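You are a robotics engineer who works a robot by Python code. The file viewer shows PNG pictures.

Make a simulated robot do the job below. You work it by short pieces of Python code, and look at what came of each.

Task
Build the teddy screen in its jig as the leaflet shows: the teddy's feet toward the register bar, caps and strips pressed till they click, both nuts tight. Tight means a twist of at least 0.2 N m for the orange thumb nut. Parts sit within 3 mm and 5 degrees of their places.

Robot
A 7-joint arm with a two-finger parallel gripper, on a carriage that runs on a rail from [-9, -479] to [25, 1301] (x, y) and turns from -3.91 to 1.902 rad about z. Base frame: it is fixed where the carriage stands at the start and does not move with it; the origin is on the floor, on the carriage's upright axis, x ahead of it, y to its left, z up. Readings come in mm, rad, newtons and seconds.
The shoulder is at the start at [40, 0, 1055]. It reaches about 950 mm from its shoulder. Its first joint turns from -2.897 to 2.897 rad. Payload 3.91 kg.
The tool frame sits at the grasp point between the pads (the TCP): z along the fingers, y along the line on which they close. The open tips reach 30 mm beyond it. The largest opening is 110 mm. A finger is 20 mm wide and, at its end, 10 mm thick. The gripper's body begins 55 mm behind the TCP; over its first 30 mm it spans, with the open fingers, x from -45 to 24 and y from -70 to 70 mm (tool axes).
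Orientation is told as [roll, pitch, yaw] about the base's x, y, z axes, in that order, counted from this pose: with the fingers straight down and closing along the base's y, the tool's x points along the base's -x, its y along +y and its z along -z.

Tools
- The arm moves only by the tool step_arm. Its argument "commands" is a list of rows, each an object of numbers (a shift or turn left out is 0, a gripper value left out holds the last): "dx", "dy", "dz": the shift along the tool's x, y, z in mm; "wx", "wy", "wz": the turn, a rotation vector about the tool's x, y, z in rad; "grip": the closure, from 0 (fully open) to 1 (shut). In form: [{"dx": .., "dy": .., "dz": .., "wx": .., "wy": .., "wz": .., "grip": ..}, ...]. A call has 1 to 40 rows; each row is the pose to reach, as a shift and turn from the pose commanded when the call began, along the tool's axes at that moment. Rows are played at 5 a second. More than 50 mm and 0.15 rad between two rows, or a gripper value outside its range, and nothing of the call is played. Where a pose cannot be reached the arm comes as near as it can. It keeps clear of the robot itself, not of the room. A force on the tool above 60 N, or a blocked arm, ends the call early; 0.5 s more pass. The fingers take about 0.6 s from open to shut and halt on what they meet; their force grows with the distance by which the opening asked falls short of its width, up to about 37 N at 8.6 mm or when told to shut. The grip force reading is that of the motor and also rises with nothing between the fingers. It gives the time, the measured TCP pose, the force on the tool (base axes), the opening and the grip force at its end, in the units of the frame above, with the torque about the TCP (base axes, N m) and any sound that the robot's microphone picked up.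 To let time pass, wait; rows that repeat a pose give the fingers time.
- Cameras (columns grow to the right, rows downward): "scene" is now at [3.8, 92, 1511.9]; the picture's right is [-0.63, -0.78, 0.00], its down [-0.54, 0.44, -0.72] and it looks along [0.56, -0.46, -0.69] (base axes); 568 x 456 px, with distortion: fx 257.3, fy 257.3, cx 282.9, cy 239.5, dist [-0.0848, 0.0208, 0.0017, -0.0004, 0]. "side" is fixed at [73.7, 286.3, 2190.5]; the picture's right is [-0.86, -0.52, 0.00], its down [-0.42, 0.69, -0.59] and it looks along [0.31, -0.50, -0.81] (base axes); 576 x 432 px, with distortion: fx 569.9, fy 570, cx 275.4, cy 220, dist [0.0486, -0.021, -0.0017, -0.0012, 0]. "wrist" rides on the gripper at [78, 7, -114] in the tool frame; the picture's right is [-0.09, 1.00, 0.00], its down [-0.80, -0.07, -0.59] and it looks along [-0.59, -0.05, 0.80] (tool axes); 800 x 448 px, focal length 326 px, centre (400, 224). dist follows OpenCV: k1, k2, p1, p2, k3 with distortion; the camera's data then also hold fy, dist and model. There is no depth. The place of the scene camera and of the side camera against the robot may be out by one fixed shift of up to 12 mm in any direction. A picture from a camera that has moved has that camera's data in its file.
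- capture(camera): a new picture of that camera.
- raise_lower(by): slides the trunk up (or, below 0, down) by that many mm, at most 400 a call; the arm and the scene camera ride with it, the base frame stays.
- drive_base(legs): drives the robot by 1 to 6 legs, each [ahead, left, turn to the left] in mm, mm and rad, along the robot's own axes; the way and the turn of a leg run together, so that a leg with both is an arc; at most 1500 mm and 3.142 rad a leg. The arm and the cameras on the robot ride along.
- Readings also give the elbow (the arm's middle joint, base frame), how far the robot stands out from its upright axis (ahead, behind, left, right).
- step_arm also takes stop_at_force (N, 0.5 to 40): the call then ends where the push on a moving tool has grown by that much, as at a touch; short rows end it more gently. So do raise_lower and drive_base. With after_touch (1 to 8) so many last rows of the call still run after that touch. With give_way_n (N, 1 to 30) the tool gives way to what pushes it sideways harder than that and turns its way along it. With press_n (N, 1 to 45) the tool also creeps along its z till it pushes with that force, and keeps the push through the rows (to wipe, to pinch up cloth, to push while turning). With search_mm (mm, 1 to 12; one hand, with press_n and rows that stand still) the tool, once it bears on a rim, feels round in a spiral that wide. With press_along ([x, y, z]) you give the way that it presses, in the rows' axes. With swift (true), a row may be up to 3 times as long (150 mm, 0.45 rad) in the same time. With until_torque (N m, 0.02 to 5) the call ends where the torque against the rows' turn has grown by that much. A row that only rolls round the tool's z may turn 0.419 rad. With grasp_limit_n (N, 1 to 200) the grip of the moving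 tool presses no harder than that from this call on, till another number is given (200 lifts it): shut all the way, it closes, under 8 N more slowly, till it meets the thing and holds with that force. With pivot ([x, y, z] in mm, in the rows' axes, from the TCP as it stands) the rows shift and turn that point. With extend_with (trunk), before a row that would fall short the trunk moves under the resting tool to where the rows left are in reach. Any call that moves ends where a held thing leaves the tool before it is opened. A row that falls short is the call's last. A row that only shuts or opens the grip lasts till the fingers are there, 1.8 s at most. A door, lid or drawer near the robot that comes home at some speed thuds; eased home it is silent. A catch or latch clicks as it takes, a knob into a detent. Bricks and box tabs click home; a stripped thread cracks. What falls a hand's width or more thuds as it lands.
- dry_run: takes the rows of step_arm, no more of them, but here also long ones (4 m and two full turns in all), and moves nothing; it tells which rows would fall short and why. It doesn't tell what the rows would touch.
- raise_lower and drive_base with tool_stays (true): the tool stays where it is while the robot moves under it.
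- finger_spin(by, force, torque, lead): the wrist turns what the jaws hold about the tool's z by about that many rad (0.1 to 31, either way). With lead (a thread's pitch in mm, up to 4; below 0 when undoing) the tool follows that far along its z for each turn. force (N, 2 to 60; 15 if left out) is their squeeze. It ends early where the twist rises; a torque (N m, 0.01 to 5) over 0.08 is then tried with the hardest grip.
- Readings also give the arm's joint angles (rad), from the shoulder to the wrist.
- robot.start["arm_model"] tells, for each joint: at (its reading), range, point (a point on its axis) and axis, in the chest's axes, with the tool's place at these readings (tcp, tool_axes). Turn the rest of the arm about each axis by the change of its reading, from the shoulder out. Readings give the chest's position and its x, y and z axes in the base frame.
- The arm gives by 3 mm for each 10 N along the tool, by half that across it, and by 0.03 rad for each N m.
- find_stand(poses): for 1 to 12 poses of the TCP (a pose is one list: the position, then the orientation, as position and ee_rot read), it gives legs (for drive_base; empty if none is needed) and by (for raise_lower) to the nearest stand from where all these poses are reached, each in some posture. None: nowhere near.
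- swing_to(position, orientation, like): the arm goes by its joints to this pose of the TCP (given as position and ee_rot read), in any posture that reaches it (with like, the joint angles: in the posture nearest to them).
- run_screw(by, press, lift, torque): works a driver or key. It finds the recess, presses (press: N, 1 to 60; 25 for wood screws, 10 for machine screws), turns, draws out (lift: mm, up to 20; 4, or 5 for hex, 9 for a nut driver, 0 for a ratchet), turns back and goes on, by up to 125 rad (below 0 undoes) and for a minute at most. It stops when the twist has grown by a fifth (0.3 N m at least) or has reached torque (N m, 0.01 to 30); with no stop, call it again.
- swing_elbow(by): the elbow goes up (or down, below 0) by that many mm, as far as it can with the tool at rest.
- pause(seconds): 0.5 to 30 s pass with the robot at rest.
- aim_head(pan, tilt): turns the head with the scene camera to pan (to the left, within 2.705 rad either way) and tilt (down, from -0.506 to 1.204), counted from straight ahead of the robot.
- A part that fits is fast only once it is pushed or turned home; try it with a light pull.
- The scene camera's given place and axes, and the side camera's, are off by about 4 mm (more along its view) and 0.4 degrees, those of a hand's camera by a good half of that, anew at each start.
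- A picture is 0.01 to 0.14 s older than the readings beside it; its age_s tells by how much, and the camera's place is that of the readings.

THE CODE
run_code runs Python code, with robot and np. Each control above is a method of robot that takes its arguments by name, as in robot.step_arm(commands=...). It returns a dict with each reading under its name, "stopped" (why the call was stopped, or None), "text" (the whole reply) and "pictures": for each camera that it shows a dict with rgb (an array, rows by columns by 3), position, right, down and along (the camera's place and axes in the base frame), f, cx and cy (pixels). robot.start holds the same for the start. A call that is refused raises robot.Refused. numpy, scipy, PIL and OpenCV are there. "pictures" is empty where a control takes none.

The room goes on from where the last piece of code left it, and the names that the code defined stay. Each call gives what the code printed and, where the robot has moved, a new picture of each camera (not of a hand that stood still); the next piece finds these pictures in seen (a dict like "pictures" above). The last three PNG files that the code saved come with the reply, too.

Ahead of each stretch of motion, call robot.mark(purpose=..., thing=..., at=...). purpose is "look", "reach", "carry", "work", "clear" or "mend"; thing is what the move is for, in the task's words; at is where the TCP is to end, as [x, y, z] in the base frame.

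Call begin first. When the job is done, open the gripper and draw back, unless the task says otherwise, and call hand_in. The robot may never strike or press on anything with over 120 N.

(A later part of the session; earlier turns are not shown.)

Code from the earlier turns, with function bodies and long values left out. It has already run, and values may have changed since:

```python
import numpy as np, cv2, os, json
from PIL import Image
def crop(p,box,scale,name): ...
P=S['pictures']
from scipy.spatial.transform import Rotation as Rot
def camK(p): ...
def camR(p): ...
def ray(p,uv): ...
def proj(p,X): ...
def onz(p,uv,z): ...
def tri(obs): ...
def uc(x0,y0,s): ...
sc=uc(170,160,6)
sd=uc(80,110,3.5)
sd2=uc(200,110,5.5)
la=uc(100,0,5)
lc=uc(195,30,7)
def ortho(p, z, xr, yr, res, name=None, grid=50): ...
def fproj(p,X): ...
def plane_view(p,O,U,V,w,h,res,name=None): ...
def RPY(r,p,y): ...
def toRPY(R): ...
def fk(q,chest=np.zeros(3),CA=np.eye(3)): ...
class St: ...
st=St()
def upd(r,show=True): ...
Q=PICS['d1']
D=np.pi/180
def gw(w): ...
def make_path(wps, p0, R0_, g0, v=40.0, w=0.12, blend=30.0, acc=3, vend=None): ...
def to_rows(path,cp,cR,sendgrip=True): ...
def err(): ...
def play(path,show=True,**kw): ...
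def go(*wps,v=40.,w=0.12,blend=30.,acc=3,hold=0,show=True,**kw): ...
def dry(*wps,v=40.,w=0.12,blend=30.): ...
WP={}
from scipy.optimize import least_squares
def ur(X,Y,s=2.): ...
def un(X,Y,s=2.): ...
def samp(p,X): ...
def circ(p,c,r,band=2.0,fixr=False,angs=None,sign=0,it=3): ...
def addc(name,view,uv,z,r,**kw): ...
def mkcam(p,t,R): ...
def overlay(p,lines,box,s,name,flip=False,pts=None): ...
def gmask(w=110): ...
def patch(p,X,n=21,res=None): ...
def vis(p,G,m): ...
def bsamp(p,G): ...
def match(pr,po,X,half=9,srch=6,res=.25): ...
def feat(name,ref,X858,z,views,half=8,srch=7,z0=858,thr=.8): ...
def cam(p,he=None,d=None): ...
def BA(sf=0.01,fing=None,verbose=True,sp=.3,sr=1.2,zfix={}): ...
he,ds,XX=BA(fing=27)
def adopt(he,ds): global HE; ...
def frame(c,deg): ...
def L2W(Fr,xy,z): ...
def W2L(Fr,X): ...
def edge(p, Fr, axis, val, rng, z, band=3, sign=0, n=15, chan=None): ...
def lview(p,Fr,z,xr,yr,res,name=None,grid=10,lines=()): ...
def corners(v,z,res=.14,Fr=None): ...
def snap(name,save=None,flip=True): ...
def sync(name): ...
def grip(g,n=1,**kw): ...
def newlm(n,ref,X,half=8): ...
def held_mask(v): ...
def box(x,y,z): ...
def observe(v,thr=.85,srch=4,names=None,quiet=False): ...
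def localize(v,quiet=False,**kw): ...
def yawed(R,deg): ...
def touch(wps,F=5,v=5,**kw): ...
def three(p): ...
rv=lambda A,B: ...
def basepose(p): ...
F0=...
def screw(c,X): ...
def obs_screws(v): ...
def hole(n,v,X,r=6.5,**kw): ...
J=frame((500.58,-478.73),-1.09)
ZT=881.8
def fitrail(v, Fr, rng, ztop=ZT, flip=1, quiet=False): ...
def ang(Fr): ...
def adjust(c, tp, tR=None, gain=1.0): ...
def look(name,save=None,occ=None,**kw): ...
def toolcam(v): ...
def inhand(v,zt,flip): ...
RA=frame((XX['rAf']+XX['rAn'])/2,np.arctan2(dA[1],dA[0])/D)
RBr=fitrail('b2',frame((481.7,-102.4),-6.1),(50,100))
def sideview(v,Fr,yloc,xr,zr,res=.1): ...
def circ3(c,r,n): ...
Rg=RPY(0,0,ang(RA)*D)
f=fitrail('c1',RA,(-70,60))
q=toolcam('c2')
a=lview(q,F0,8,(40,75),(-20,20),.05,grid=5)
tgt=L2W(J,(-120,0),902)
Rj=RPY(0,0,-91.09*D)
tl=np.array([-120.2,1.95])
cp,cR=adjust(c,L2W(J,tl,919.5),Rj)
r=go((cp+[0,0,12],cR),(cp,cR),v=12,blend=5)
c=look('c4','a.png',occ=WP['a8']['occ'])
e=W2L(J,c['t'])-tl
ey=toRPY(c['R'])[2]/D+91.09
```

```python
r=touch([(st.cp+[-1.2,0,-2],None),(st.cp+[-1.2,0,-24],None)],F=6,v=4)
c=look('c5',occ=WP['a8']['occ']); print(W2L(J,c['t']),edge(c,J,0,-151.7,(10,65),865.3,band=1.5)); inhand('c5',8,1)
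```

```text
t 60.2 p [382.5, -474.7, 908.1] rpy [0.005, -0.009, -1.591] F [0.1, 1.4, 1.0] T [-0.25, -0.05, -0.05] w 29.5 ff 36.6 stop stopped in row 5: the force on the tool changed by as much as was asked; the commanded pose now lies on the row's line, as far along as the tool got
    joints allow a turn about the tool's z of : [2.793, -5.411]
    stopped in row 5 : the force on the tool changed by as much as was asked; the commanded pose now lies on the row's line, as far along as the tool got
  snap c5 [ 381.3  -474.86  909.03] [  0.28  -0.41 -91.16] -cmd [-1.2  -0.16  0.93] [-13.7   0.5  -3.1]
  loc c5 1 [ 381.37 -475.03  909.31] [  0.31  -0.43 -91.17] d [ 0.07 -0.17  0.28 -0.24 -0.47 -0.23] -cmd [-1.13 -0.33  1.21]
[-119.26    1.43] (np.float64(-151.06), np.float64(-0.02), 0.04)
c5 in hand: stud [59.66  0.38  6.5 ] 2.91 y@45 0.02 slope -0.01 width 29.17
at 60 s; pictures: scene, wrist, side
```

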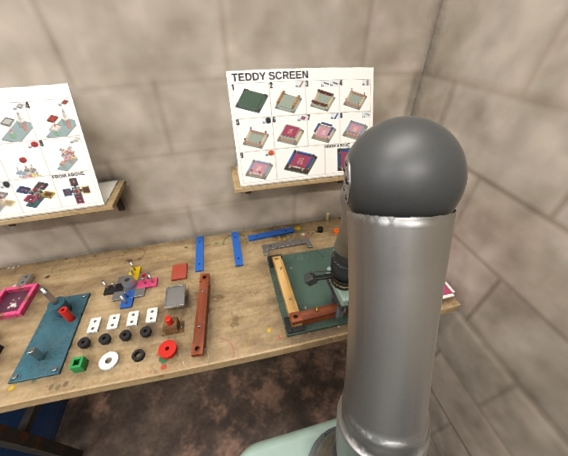

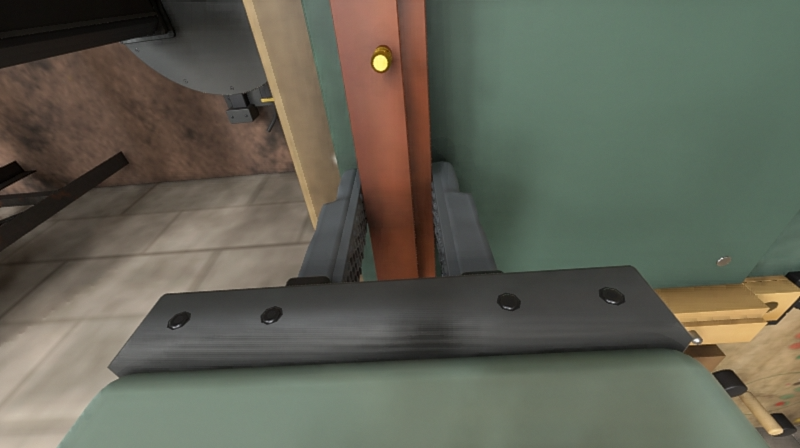

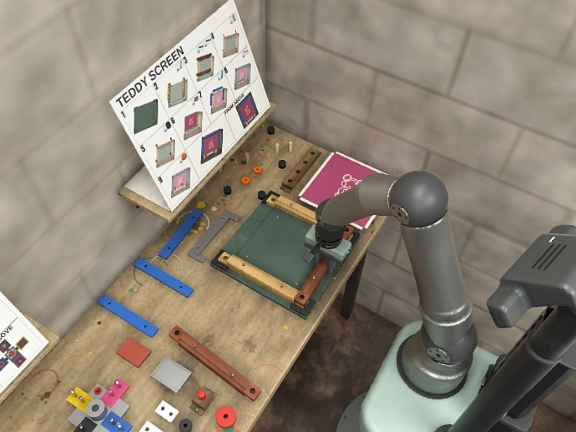

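```python
r=go((st.cp+[-1.0,1.8,0.5],None),v=2,acc=1)
r=touch([(st.cp+[0,0,-11],None)],F=8,v=3)
c=look('c6',occ=WP['a8']['occ']); print(W2L(J,c['t']),edge(c,J,0,-151.7,(10,65),865.3,band=1.5)); inhand('c6',8,1)
crop(robot.capture(camera='side')['pictures']['side'],(265,205,375,320),9,'b.png')
```

```text
t 60.7 p [379.6, -474.1, 909.4] rpy [0.005, 0.0, -1.594] F [1.6, 0.1, -1.8] T [-0.05, -0.01, -0.09] w 29.5 ff 36.9 stop None
    joints allow a turn about the tool's z of : [2.793, -5.411]
   meas-cmd [-1.9 -1.2  0.8] [-0.0064, 0.0002, -0.0061] q [0.035, 0.316, -0.316, 2.309, 0.194, 0.534, 1.091] elbow [185.5, -378.2, 1405.4] chest [-7.4, -360.4, 1054.8]
t 61.8 p [381.7, -472.0, 908.2] rpy [0.004, -0.001, -1.591] F [-1.5, -3.3, 0.7] T [-0.01, -0.01, 0.02] w 29.5 ff 37.4 stop stopped in row 3: the force on the tool changed by as much as was asked; the commanded pose now lies on the row's line, as far along as the tool got
    joints allow a turn about the tool's z of : [2.793, -5.411]
    stopped in row 3 : the force on the tool changed by as much as was asked; the commanded pose now lies on the row's line, as far along as the tool got
  snap c6 [ 380.82 -472.73  908.59] [  0.31  -0.04 -91.13] -cmd [-0.88 -0.73  0.39] [-7.1 -0.2 -2.6]
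  loc c6 1 [ 380.25 -473.11  908.35] [  0.28  -0.03 -91.18] d [-0.58 -0.38 -0.24  0.06  0.55 -1.  ] -cmd [-1.45 -1.11  0.15]
[-120.42    3.33] (np.float64(-151.31), np.float64(0.04), 0.09)
c6 in hand: stud [59.35 -0.03  6.5 ] 2.72 y@45 0.02 slope 0.08 width 29.25
at 62 s; pictures: scene, wrist, side, b.png
```

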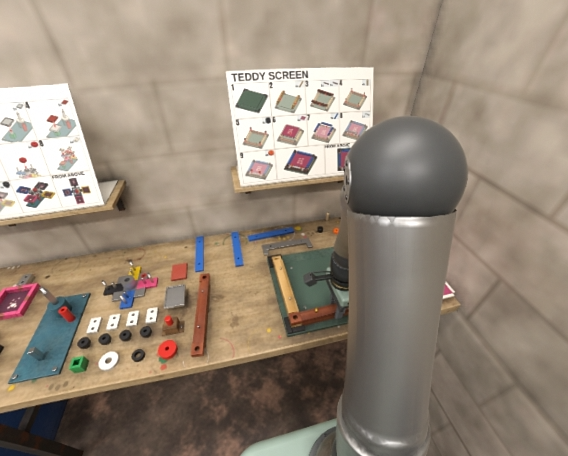

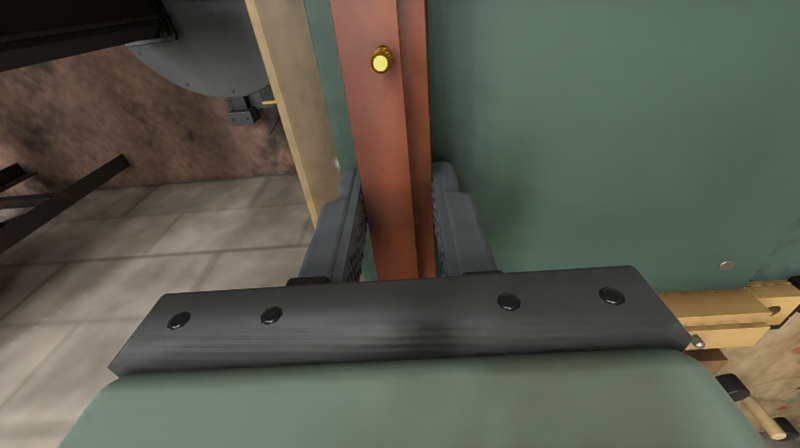

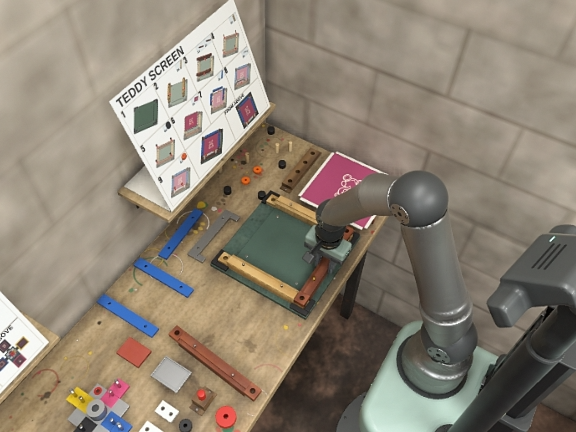

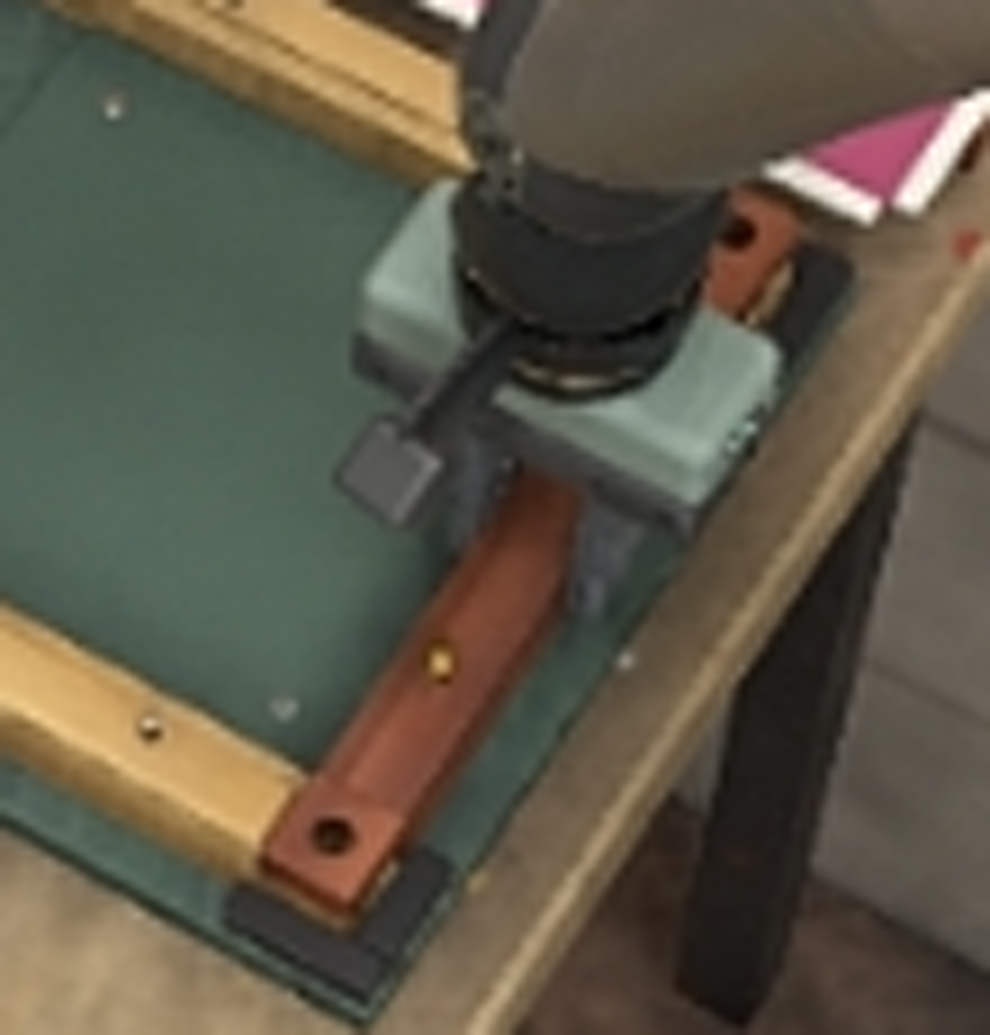

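```python
ims=[lview(v,J,z,(40,150),(-150,-70),.15) for v,z in (('c3',893.7),('c3',879.4),('b5',893.7))]
Image.fromarray(np.hstack(ims)).save('a.png')
for v in ('c3','c4','c5','c6','b5','b6','b7'):
    c=cam(v); print(v,W2L(J,screw(c,XX['s4'])[0]),'outer top edge',edge(c,J,1,-135,(88,102),893.7,band=3) if v[0]=='c' else edge(c,J,1,-135,(50,100),893.7,band=3),'shoulder',edge(c,J,0,104.5,(-132,-117),893.7,band=3))
crop(seen['side'],(325,215,365,250),24,'b.png')
```

```text
c3 [ 79.95 -80.  ] outer top edge (np.float64(-135.09), np.float64(1.29), 0.12) shoulder (np.float64(106.33), np.float64(0.89), 0.04)
c4 [ 79.91 -80.  ] outer top edge (np.float64(-135.44), np.float64(0.59), 0.17) shoulder (np.float64(106.58), np.float64(0.84), 0.04)
c5 [ 79.87 -79.91] outer top edge (np.float64(-135.65), np.float64(1.05), 0.2) shoulder (np.float64(106.75), np.float64(-0.31), 0.06)
c6 [ 80.04 -79.97] outer top edge (np.float64(-136.15), np.float64(-0.38), 0.21) shoulder (np.float64(106.9), np.float64(-0.17), 0.04)
b5 [ 80.   -80.09] outer top edge (np.float64(-136.09), np.float64(-0.33), 0.08) shoulder (np.float64(106.19), np.float64(-0.53), 0.1)
b6 [ 81.18 -79.95] outer top edge (np.float64(-135.44), np.float64(-4.32), 0.72) shoulder (np.float64(107.09), np.float64(-0.0), 0.04)
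b7 [ 80.04 -80.  ] outer top edge (np.float64(-136.88), np.float64(0.6), 0.15) shoulder (np.float64(106.55), np.float64(-1.1), 0.07)
at 62 s; pictures: a.png, b.png
```

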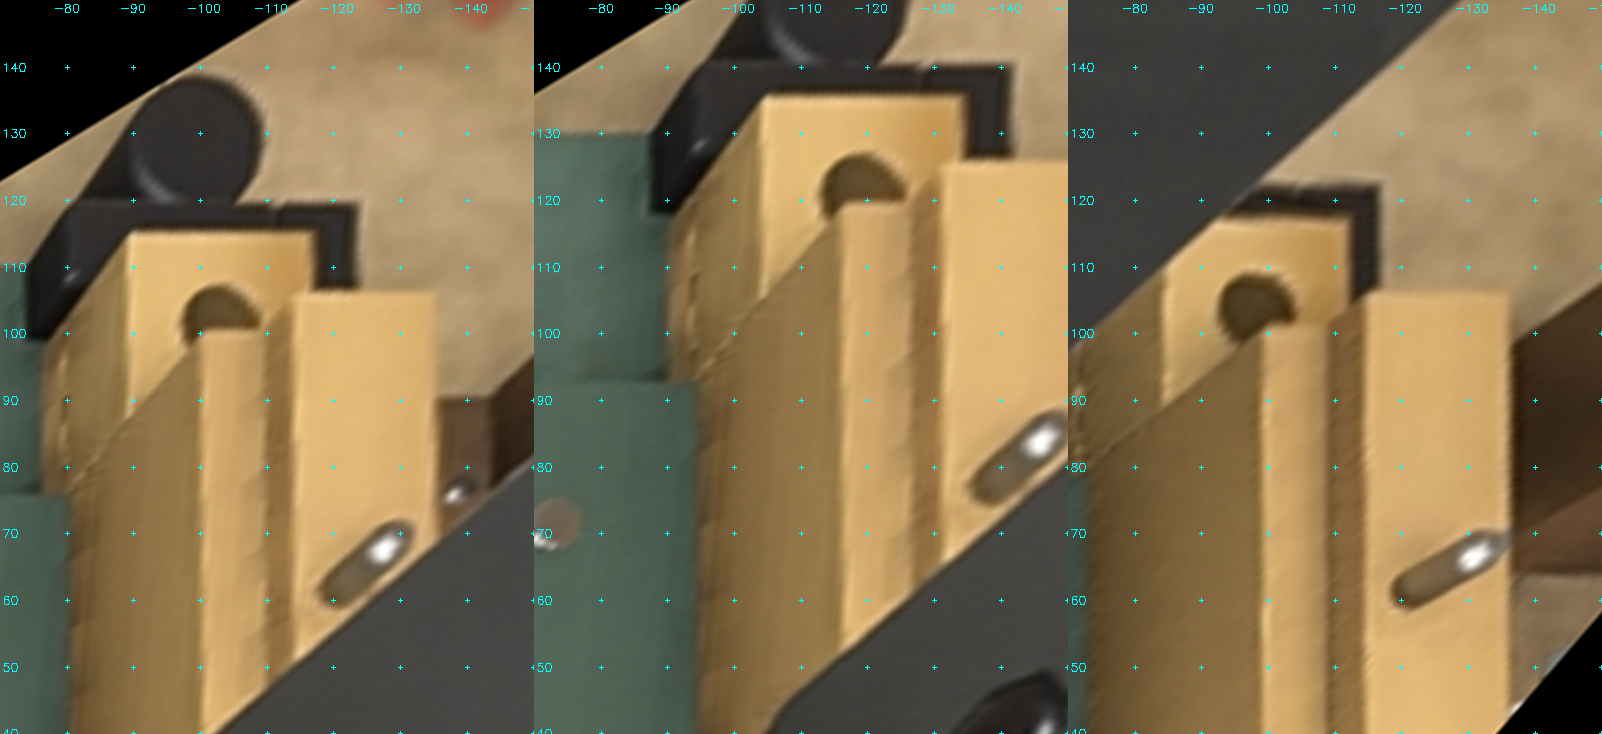

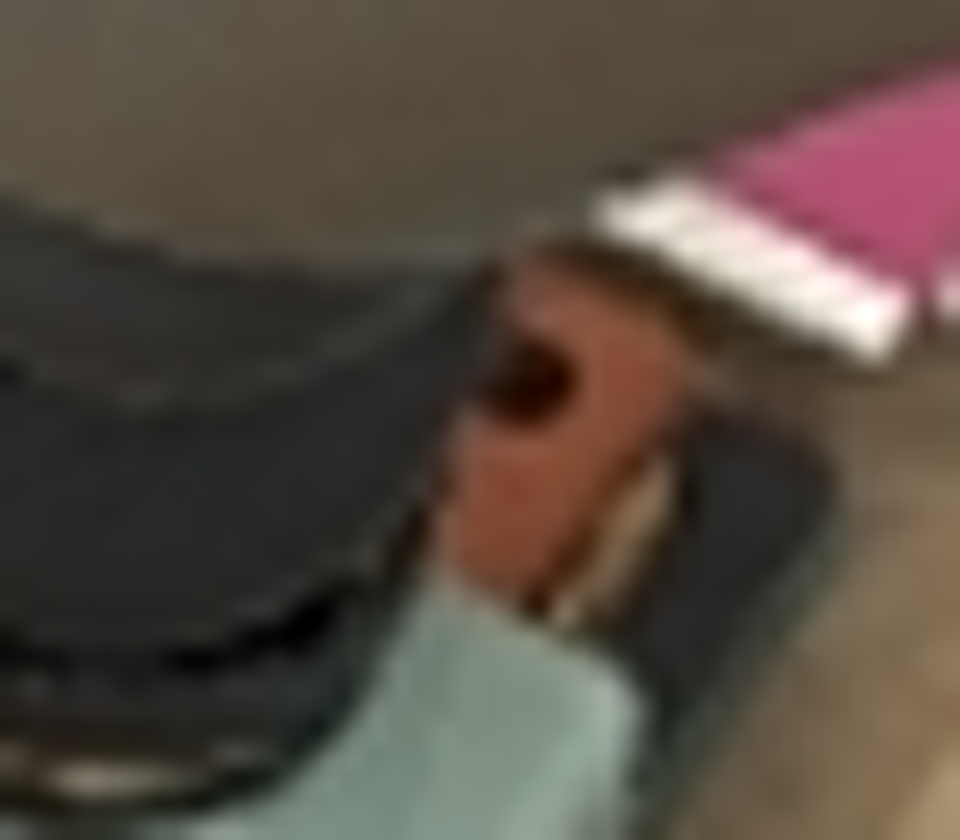

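```python
robot.mark(purpose='mend',thing='red rail with brass studs',at=tgt.round(1).tolist())
st.cp=cam('c6')['t'].copy(); st.cR=RPY(0.3*D,0,-91.1*D)
Rt=Rot.from_rotvec([5.5*D,0,0]).as_matrix()@st.cR
b0=st.cp.copy()
r=go((b0+[0,-0.5,15],None),(b0+[0,0,18],Rt),v=10,w=.05,blend=3,acc=1)
c=look('c7',occ=WP['a8']['occ']); print(W2L(J,c['t']),edge(c,J,0,-151.7,(10,65),865.3,band=1.5)); inhand('c7',8,1)
```

```text
t 62.9 p [379.7, -472.7, 925.7] rpy [0.002, 0.104, -1.585] F [0.1, -0.3, -1.7] T [0.06, -0.01, 0.02] w 29.5 ff 37.5 stop None
    joints allow a turn about the tool's z of : [2.793, -5.236]
   meas-cmd [-0.55  0.41 -0.65] [0.008, 0.0012, 0.0052] q [0.119, 0.286, -0.278, 2.283, 0.295, 0.639, 0.958] elbow [170.8, -387.4, 1409.5] chest [-7.4, -360.4, 1054.9]
  snap c7 [ 378.61 -472.2   925.73] [  0.14   5.93 -90.82] -cmd [-1.64  0.91 -0.62] [7.6 0.8 5. ]
  loc c7 1 [ 378.88 -472.05  925.89] [  0.16   5.93 -90.8 ] d [ 0.27  0.15  0.16 -0.05 -0.39  0.44] -cmd [-1.37  1.06 -0.46]
[-121.81    4.36] (np.float64(-151.09), np.float64(0.01), 0.09)
c7 in hand: stud [59.62  0.31  6.5 ] 2.88 y@45 -0.05 slope 0.0 width 29.36
at 63 s; pictures: scene, wrist, side
```

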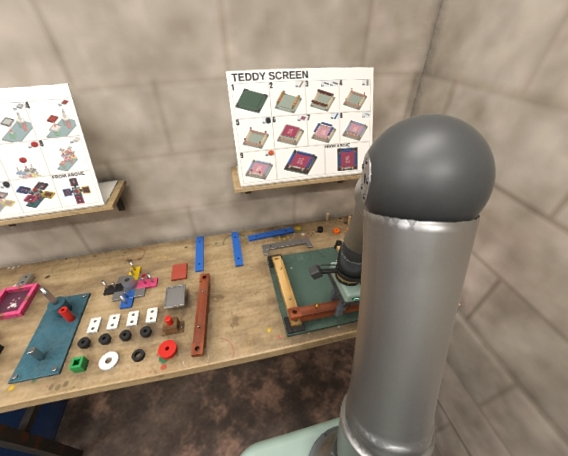

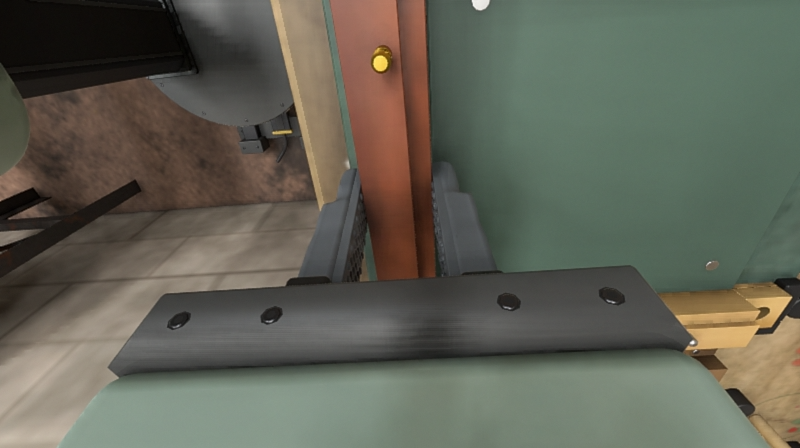

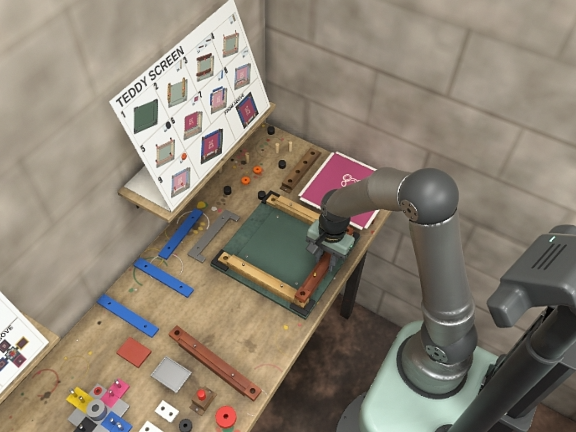

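```python
print(W2L(J,circ(c,XX['s1'],4.1,band=1.5,fixr=True,angs=np.linspace(-170,-10,25)*D,sign=-1)[0]))
R1=yawed(st.cR,-0.25)
r=touch([(st.cp+[1.6,0,-3],R1),(st.cp+[1.6,0,-12],R1)],F=4,v=4)
if not r['stopped']:
    r=go((st.cp+[0,-7.3,0],None),v=2.5,acc=1)
    c=look('c8',occ=WP['a8']['occ']); print(W2L(J,c['t']),edge(c,J,0,-151.7,(10,65),865.3,band=1.5)); inhand('c8',8,1)
```

```text
[-79.7   79.89]
t 64.2 p [380.6, -472.4, 914.5] rpy [0.002, 0.103, -1.594] F [0.6, 0.1, -1.9] T [0.01, 0.04, 0.03] w 29.5 ff 37.2 stop None
    joints allow a turn about the tool's z of : [2.793, -5.236]
t 65.2 p [381.5, -478.3, 914.6] rpy [0.002, 0.105, -1.592] F [0.2, 2.8, -1.2] T [0.01, -0.03, 0.02] w 29.5 ff 36.6 stop None
    joints allow a turn about the tool's z of : [2.793, -5.236]
   meas-cmd [-0.35  2.11  0.25] [0.0091, 0.0012, 0.0026] q [0.145, 0.325, -0.269, 2.272, 0.321, 0.616, 0.923] elbow [185.7, -391.5, 1401.6] chest [-7.5, -360.2, 1054.9]
  snap c8 [ 381.69 -479.01  914.34] [  0.18   6.   -91.2 ] -cmd [-0.16  1.4  -0.01] [8.7 0.1 2.8]
  loc c8 1 [ 381.66 -479.15  914.43] [  0.18   5.99 -91.21] d [-0.03 -0.14  0.09 -0.11 -0.14 -0.25] -cmd [-0.19  1.26  0.08]
[-118.89   -2.68] (np.float64(-151.31), np.float64(-0.05), 0.08)
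c8 in hand: stud [59.49  0.31  6.5 ] 2.94 y@45 -0.04 slope -0.01 width 29.29
at 65 s; pictures: scene, wrist, side
```

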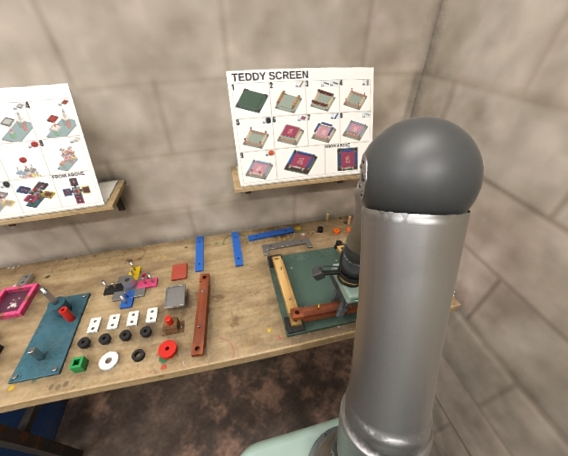

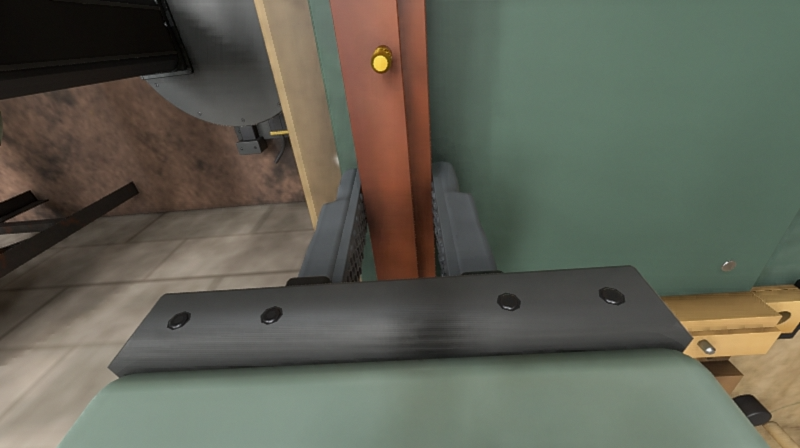

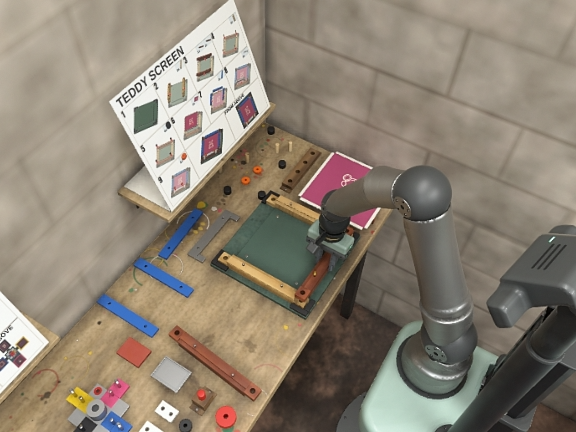

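```python
R1=Rot.from_rotvec([-2.4*D,0,0]).as_matrix()@st.cR
r=touch([(st.cp+[-1.2,1.2,-0.5],None),(st.cp+[-1.2,2.4,-5],R1),(st.cp+[-1.2,2.4,-18],R1)],F=8,v=3)
c=look('c9',occ=WP['a8']['occ']); print(W2L(J,c['t']),edge(c,J,0,-151.7,(10,65),865.3,band=1.5)); inhand('c9',8,1)
crop(robot.capture(camera='side')['pictures']['side'],(265,205,375,320),9,'b.png')
```

```text
t 67.3 p [380.6, -477.3, 901.4] rpy [0.003, 0.055, -1.589] F [0.3, -0.7, 0.7] T [0.2, -0.01, -0.02] w 29.5 ff 37.3 stop stopped in row 7: the force on the tool changed by as much as was asked; the commanded pose now lies on the row's line, as far along as the tool got
    joints allow a turn about the tool's z of : [2.793, -5.236]
    stopped in row 7 : the force on the tool changed by as much as was asked; the commanded pose now lies on the row's line, as far along as the tool got
  snap c9 [ 380.54 -477.02  901.17] [  0.17   3.12 -91.13] -cmd [-0.06  0.28 -0.23] [0.3 1.4 4. ]
  loc c9 1 [ 380.48 -477.34  901.43] [  0.19   3.1  -91.16] d [-0.06 -0.32  0.26 -0.25 -0.4  -0.56] -cmd [-0.12 -0.04  0.03]
[-120.1   -0.9] (np.float64(-151.03), np.float64(-0.13), 0.11)
c9 in hand: stud [58.91 -0.1   6.5 ] 3.14 y@45 0.04 slope 0.07 width 29.29
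at 67 s; pictures: scene, wrist, side, b.png
```

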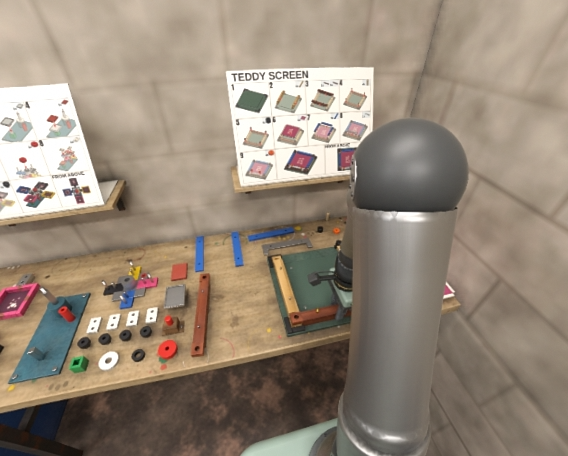

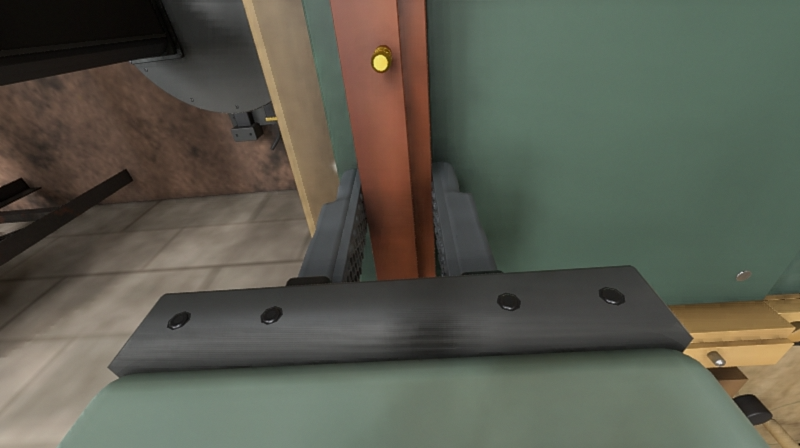

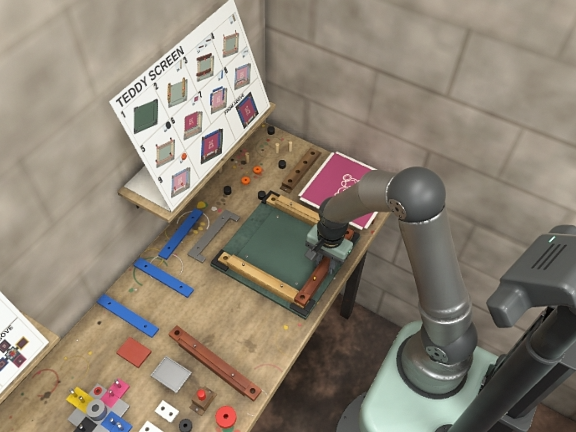

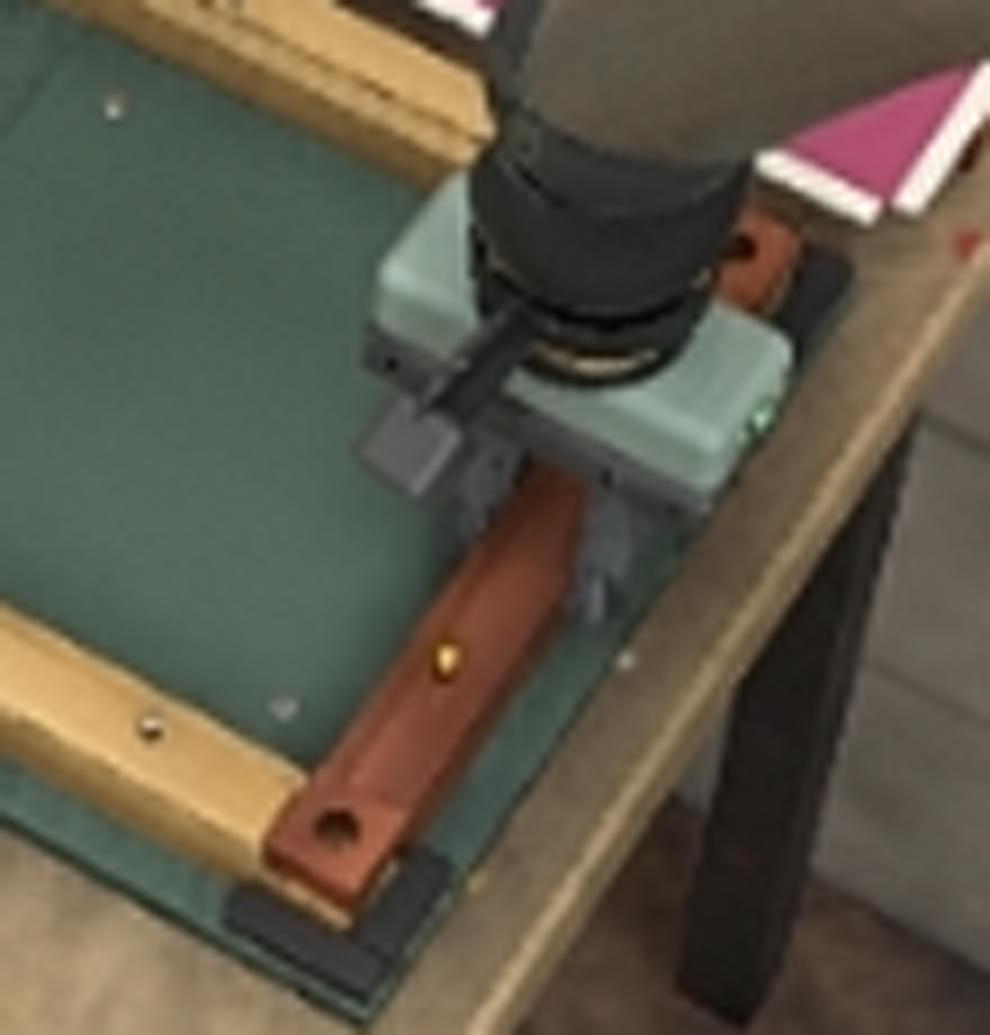

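```python
robot.mark(purpose='clear',thing='red rail with brass studs',at=[381,-477,960])
r=grip(gw(44))
RBr=frame(RBr[0],-5.98); Rg=RPY(0,0,ang(RBr)*D)
robot.mark(purpose='reach',thing='plain red rail',at=[482,-103,890])
r=go((st.cp+[0,0,60],None),([410,-400,1010],RPY(0,0,-62*D)),blend=30,w=.14)
c=look('d2','a.png')
r=go((L2W(RBr,(-5,-15),990),Rg,gw(48)),(L2W(RBr,(0,0),935),Rg),blend=40,w=.14)
c=look('d3','b.png')
f=fitrail('d3',RBr,(-70,60)); print(W2L(f,c['t']))
lview('d3',f,ZT,(-100,130),(-30,30),.2,'c.png')
```

```text
t 67.9 p [379.6, -475.7, 901.6] rpy [0.003, 0.053, -1.593] F [0.0, -0.2, -0.5] T [0.01, 0.01, 0.0] w 44.5 ff 0.0 stop None
    mean force : [-0.19, 0.26, 0.37]
    joints allow a turn about the tool's z of : [2.793, -5.236]
   meas-cmd [-1.   1.6  0.2] [-0.0011, 0.0014, 0.0014] q [0.099, 0.344, -0.284, 2.3, 0.284, 0.545, 0.979] elbow [194.1, -387.3, 1401.2] chest [-7.5, -360.4, 1054.9]
t 70.0 p [407.7, -398.7, 1009.9] rpy [0.0, 0.006, -1.08] F [-0.3, -0.2, 0.2] T [-0.01, -0.04, 0.0] w 44.5 ff 0.1 stop None
    joints allow a turn about the tool's z of : [2.094, -4.014]
   meas-cmd [-2.3  1.3 -0.1] [0.0053, 0.0028, 0.0021] q [-0.091, 0.129, -0.213, 2.178, 0.044, 0.841, 0.932] elbow [119.9, -359.1, 1425.6] chest [-7.5, -360.4, 1054.9]
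  snap d2 [ 407.88 -399.2  1009.19] [  0.02   0.4  -61.85] -cmd [-2.12  0.8  -0.81] [6.4 3.  2.5]
  loc d2 2 [ 408.1  -399.61 1009.22] [  0.01   0.38 -61.86] d [ 0.21 -0.4   0.03 -0.43 -0.05 -0.03] -cmd [-1.9   0.39 -0.78]
t 72.8 p [481.6, -99.0, 935.9] rpy [0.003, -0.002, -0.102] F [-0.4, -0.9, 0.2] T [0.02, -0.03, 0.02] w 47.5 ff 0.1 stop None
    joints allow a turn about the tool's z of : [3.142, -4.538]
   meas-cmd [-0.05  3.86  0.9 ] [0.0028, -0.0023, 0.0024] q [-0.44, 0.55, 0.11, 1.78, -0.077, 0.813, 0.689] elbow [240.8, -258.9, 1358.1] chest [-7.6, -360.4, 1054.9]
  snap d3 [481.04 -98.79 935.48] [ 0.2  -0.08 -5.83] -cmd [-0.61  4.07  0.48] [ 3.2 -1.7  2.7]
  loc d3 0 [481.04 -98.79 935.48] [ 0.2  -0.08 -5.83] d None -cmd [-0.61  4.07  0.48]
d3 rail [ 481.74 -102.  ] -6.19 [-14.91, -0.01, 0.11, 14.91, 0.03, 0.04]
[-1.05  3.11]
at 73 s; pictures: scene, wrist, side, a.png, b.png, c.png
```

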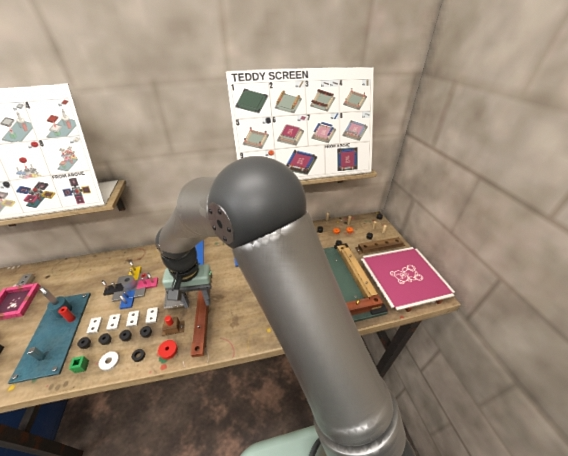

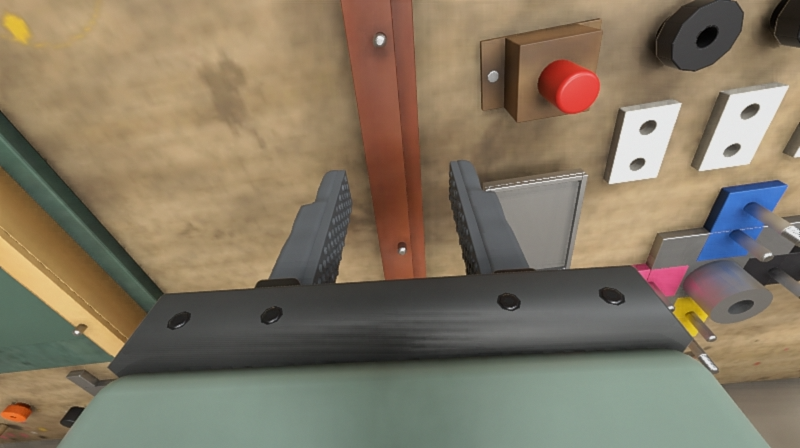

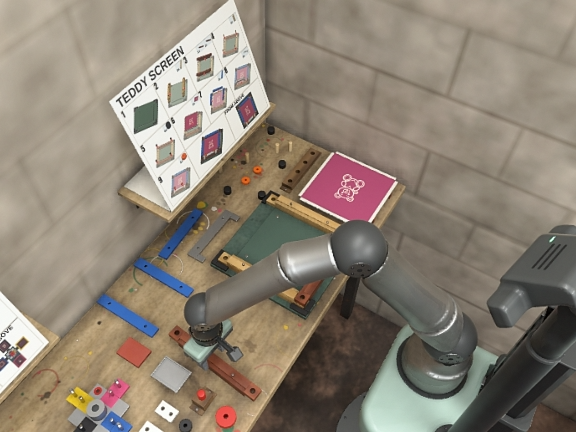

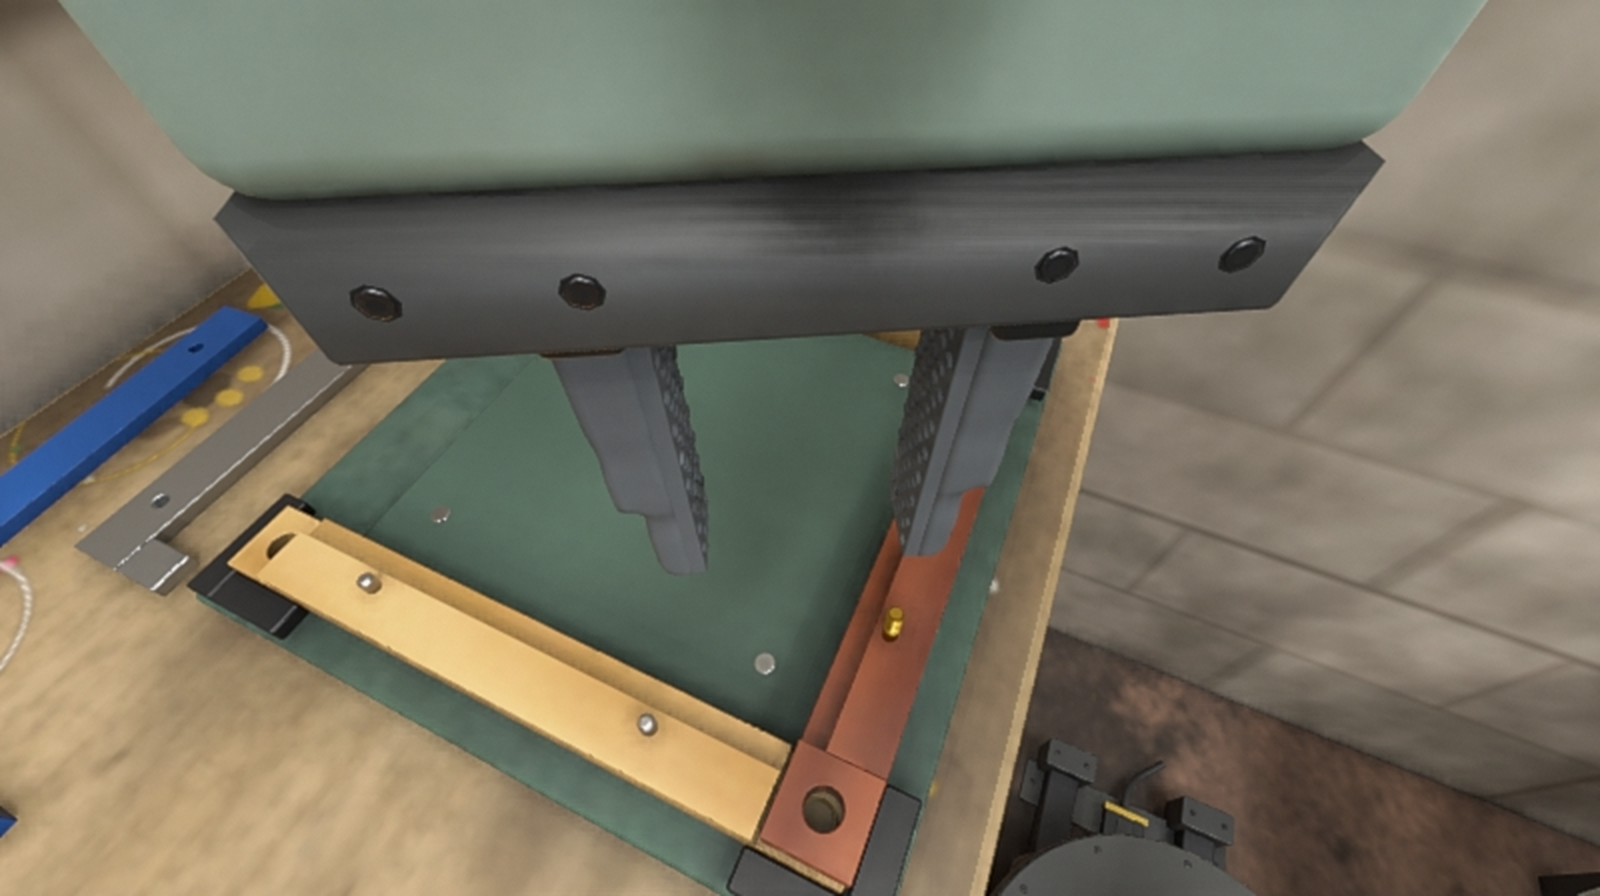

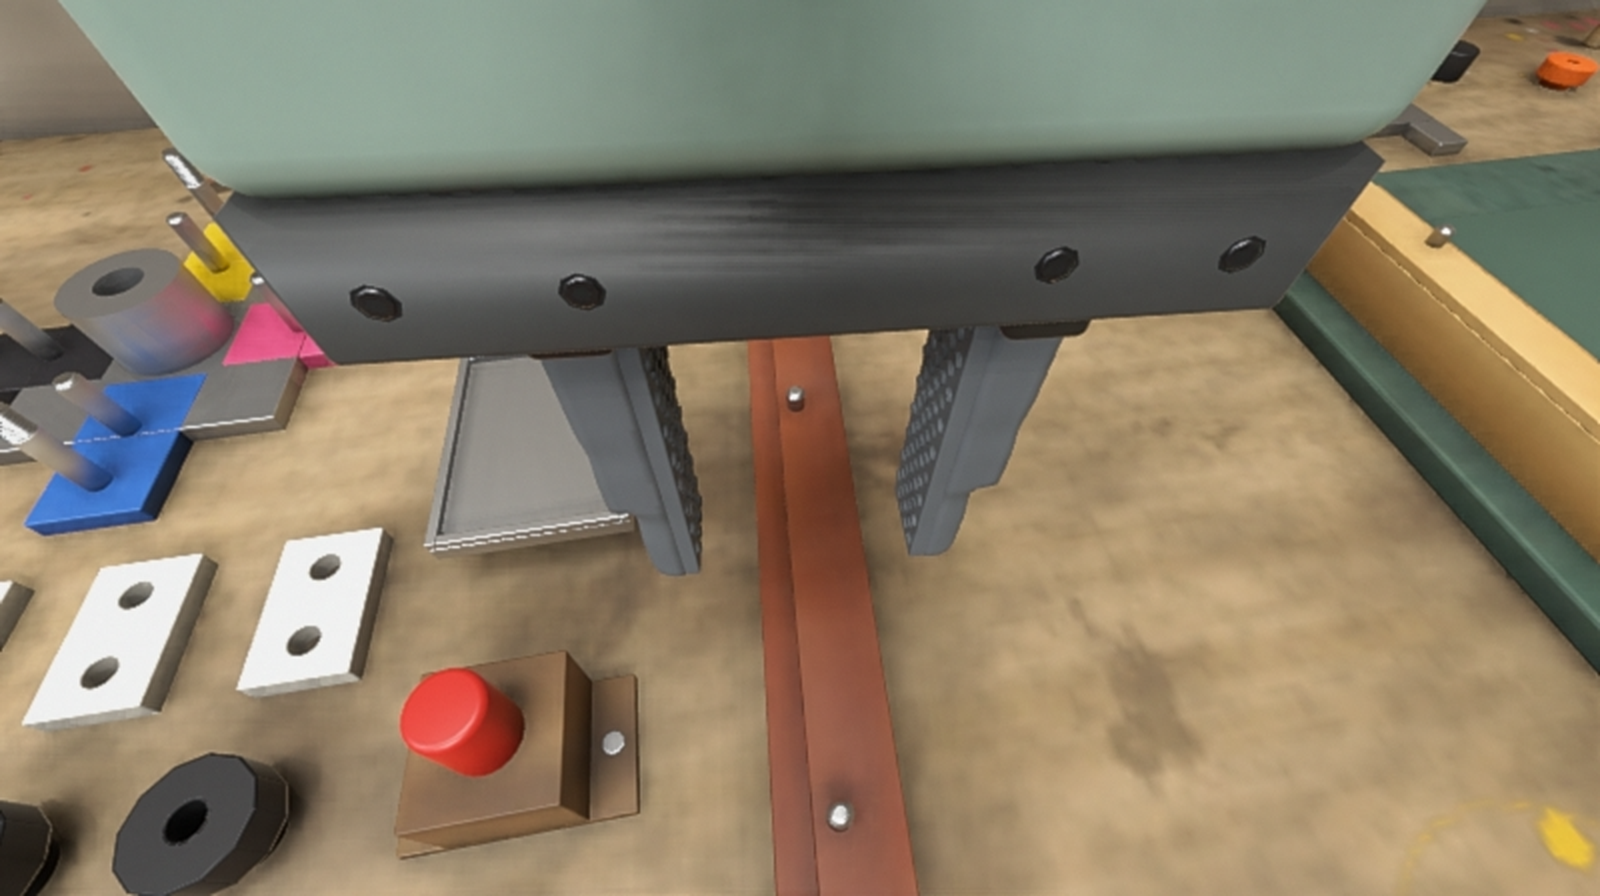

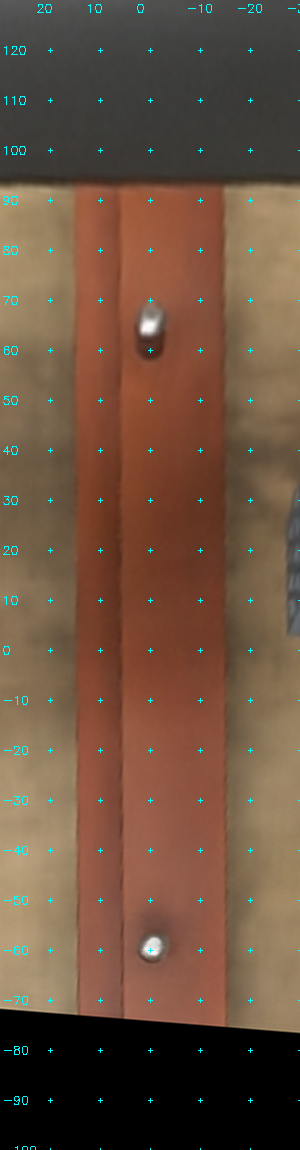

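```python
known={'pAn':XX['pAn'],'rAn':XX['rAn'],'pBn':XX['pBn'],'rAf':XX['rAf'],'rBf':XX['rBf'],'s1':XX['s1'],'s2':XX['s2'],'s3':XX['s3'],'s4':XX['s4'],'nose':XX['nose']}
def fixcam(p,obs):
    X=np.array([known[k] for k in obs]);uv=np.array([obs[k] for k in obs]); Rr=camR(p)
    def mk(x): return mkcam(p,p['position']+x[:3],Rot.from_rotvec(x[3:]*1e-3).as_matrix()@Rr)
    s=least_squares(lambda x:np.r_[((fproj(mk(x),X)-uv)/.2).ravel(),x/np.array([7,7,7,6,6,6])],np.zeros(6),loss='soft_l1')
    print(s.x,np.abs(s.fun[:-6]*.2).max()); return mk(s.x)
SIDE=fixcam(P['side'],{'pAn':sd(735,752),'rAn':sd(704,808),'pBn':sd(600,864),'rAf':sd(418,657),'rBf':sd(339,778),'s1':sd2(531,955),'s2':sd2(694,723),'s3':sd2(257,804),'s4':sd2(427,588),'nose':sd2(803,444)})
SC0=fixcam(P['scene'],{'pAn':sc(800,664),'rAn':sc(729,705),'pBn':sc(574,738),'rAf':sc(455,465),'rBf':sc(305,554),'s1':sc(887,523),'s4':sc(893,290)})
def side_now():
    q=dict(SIDE); q['rgb']=robot.capture(camera='side')['pictures']['side']['rgb']; return q
scb=uc(310,190,8); scc=uc(220,60,8)
SC1=dict(Q['scene'])
for n,k in (('rAn',ZT),('rAf',ZT),('rBf',ZT)): pass
SC1=fixcam(Q['scene'],{'s4':scb(211,563),'s2':scb(365,853),'nose':scb(738,688),**{n:fproj(Q['scene'],circ(Q['scene'],known[n],6.5,band=5,sign=1)[0])[0] for n in ('rAn','pAn','pBn','rBf')}})
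for n,a,b,c_ in [('leaf TL',lc(82,150),la(47,510),scc(47,93)),('leaf BL',lc(297,900),la(360,1057),scc(168,1010)),('leaf BR',lc(944,690),la(850,530),scc(1210,893)),
   ('shelf FL top',lc(270,920),la(350,1075),scc(120,1040)),('shelf BL top',lc(115,822),la(92,955),scc(88,875)),('shelf FR top',lc(985,700),la(878,520),scc(1255,905))]:
    print(n,tri([(SC0,a),(SIDE,b),(SC1,c_)]))
def Jbox(x,y,z):
    c=[L2W(J,(a,b),z) for a,b in ((x[0],y[0]),(x[1],y[0]),(x[1],y[1]),(x[0],y[1]),(x[0],y[0]))]; return c
crop(Q['scene'],(225,160,395,260),9,'a.png'); crop(P['scene'],(205,125,345,200),10,'b.png')
```

```text
[ 1.18  2.82 -3.29 -7.5   1.3   3.23] 1.3746620843244273
[ 1.38 10.45 -5.26 -5.3  -1.78 -3.2 ] 0.5964508837715528
[-1.8   4.12 -7.09 -1.22 -5.72  0.7 ] 0.2769051735054404
leaf TL (array([ 794.19, -271.53, 1421.08]), [array([0.4, 0.4]), array([-0.2,  0.1]), array([-0.2, -0.5])])
leaf BL (array([ 692.31, -271.87, 1137.95]), [array([ 0. , -0.1]), array([-0.1,  0.3]), array([ 0.2, -0.1])])
leaf BR (array([ 683.65, -690.05, 1142.02]), [array([-0.4,  0.2]), array([0.3, 0.1]), array([ 0.3, -0.4])])
shelf FL top (array([ 689.15, -256.7 , 1134.13]), [array([ 0.4, -0.1]), array([-0.8,  2.8]), array([ 1.2, -1.5])])
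shelf BL top (array([ 841.87, -256.03, 1128.61]), [array([0.3, 0.4]), array([-0.4,  1.4]), array([ 0.5, -1.2])])
shelf FR top (array([ 675.72, -710.02, 1136.59]), [array([-1.5, -0.3]), array([1.1, 0.4]), array([1. , 0.2])])
at 73 s; pictures: a.png, b.png
```

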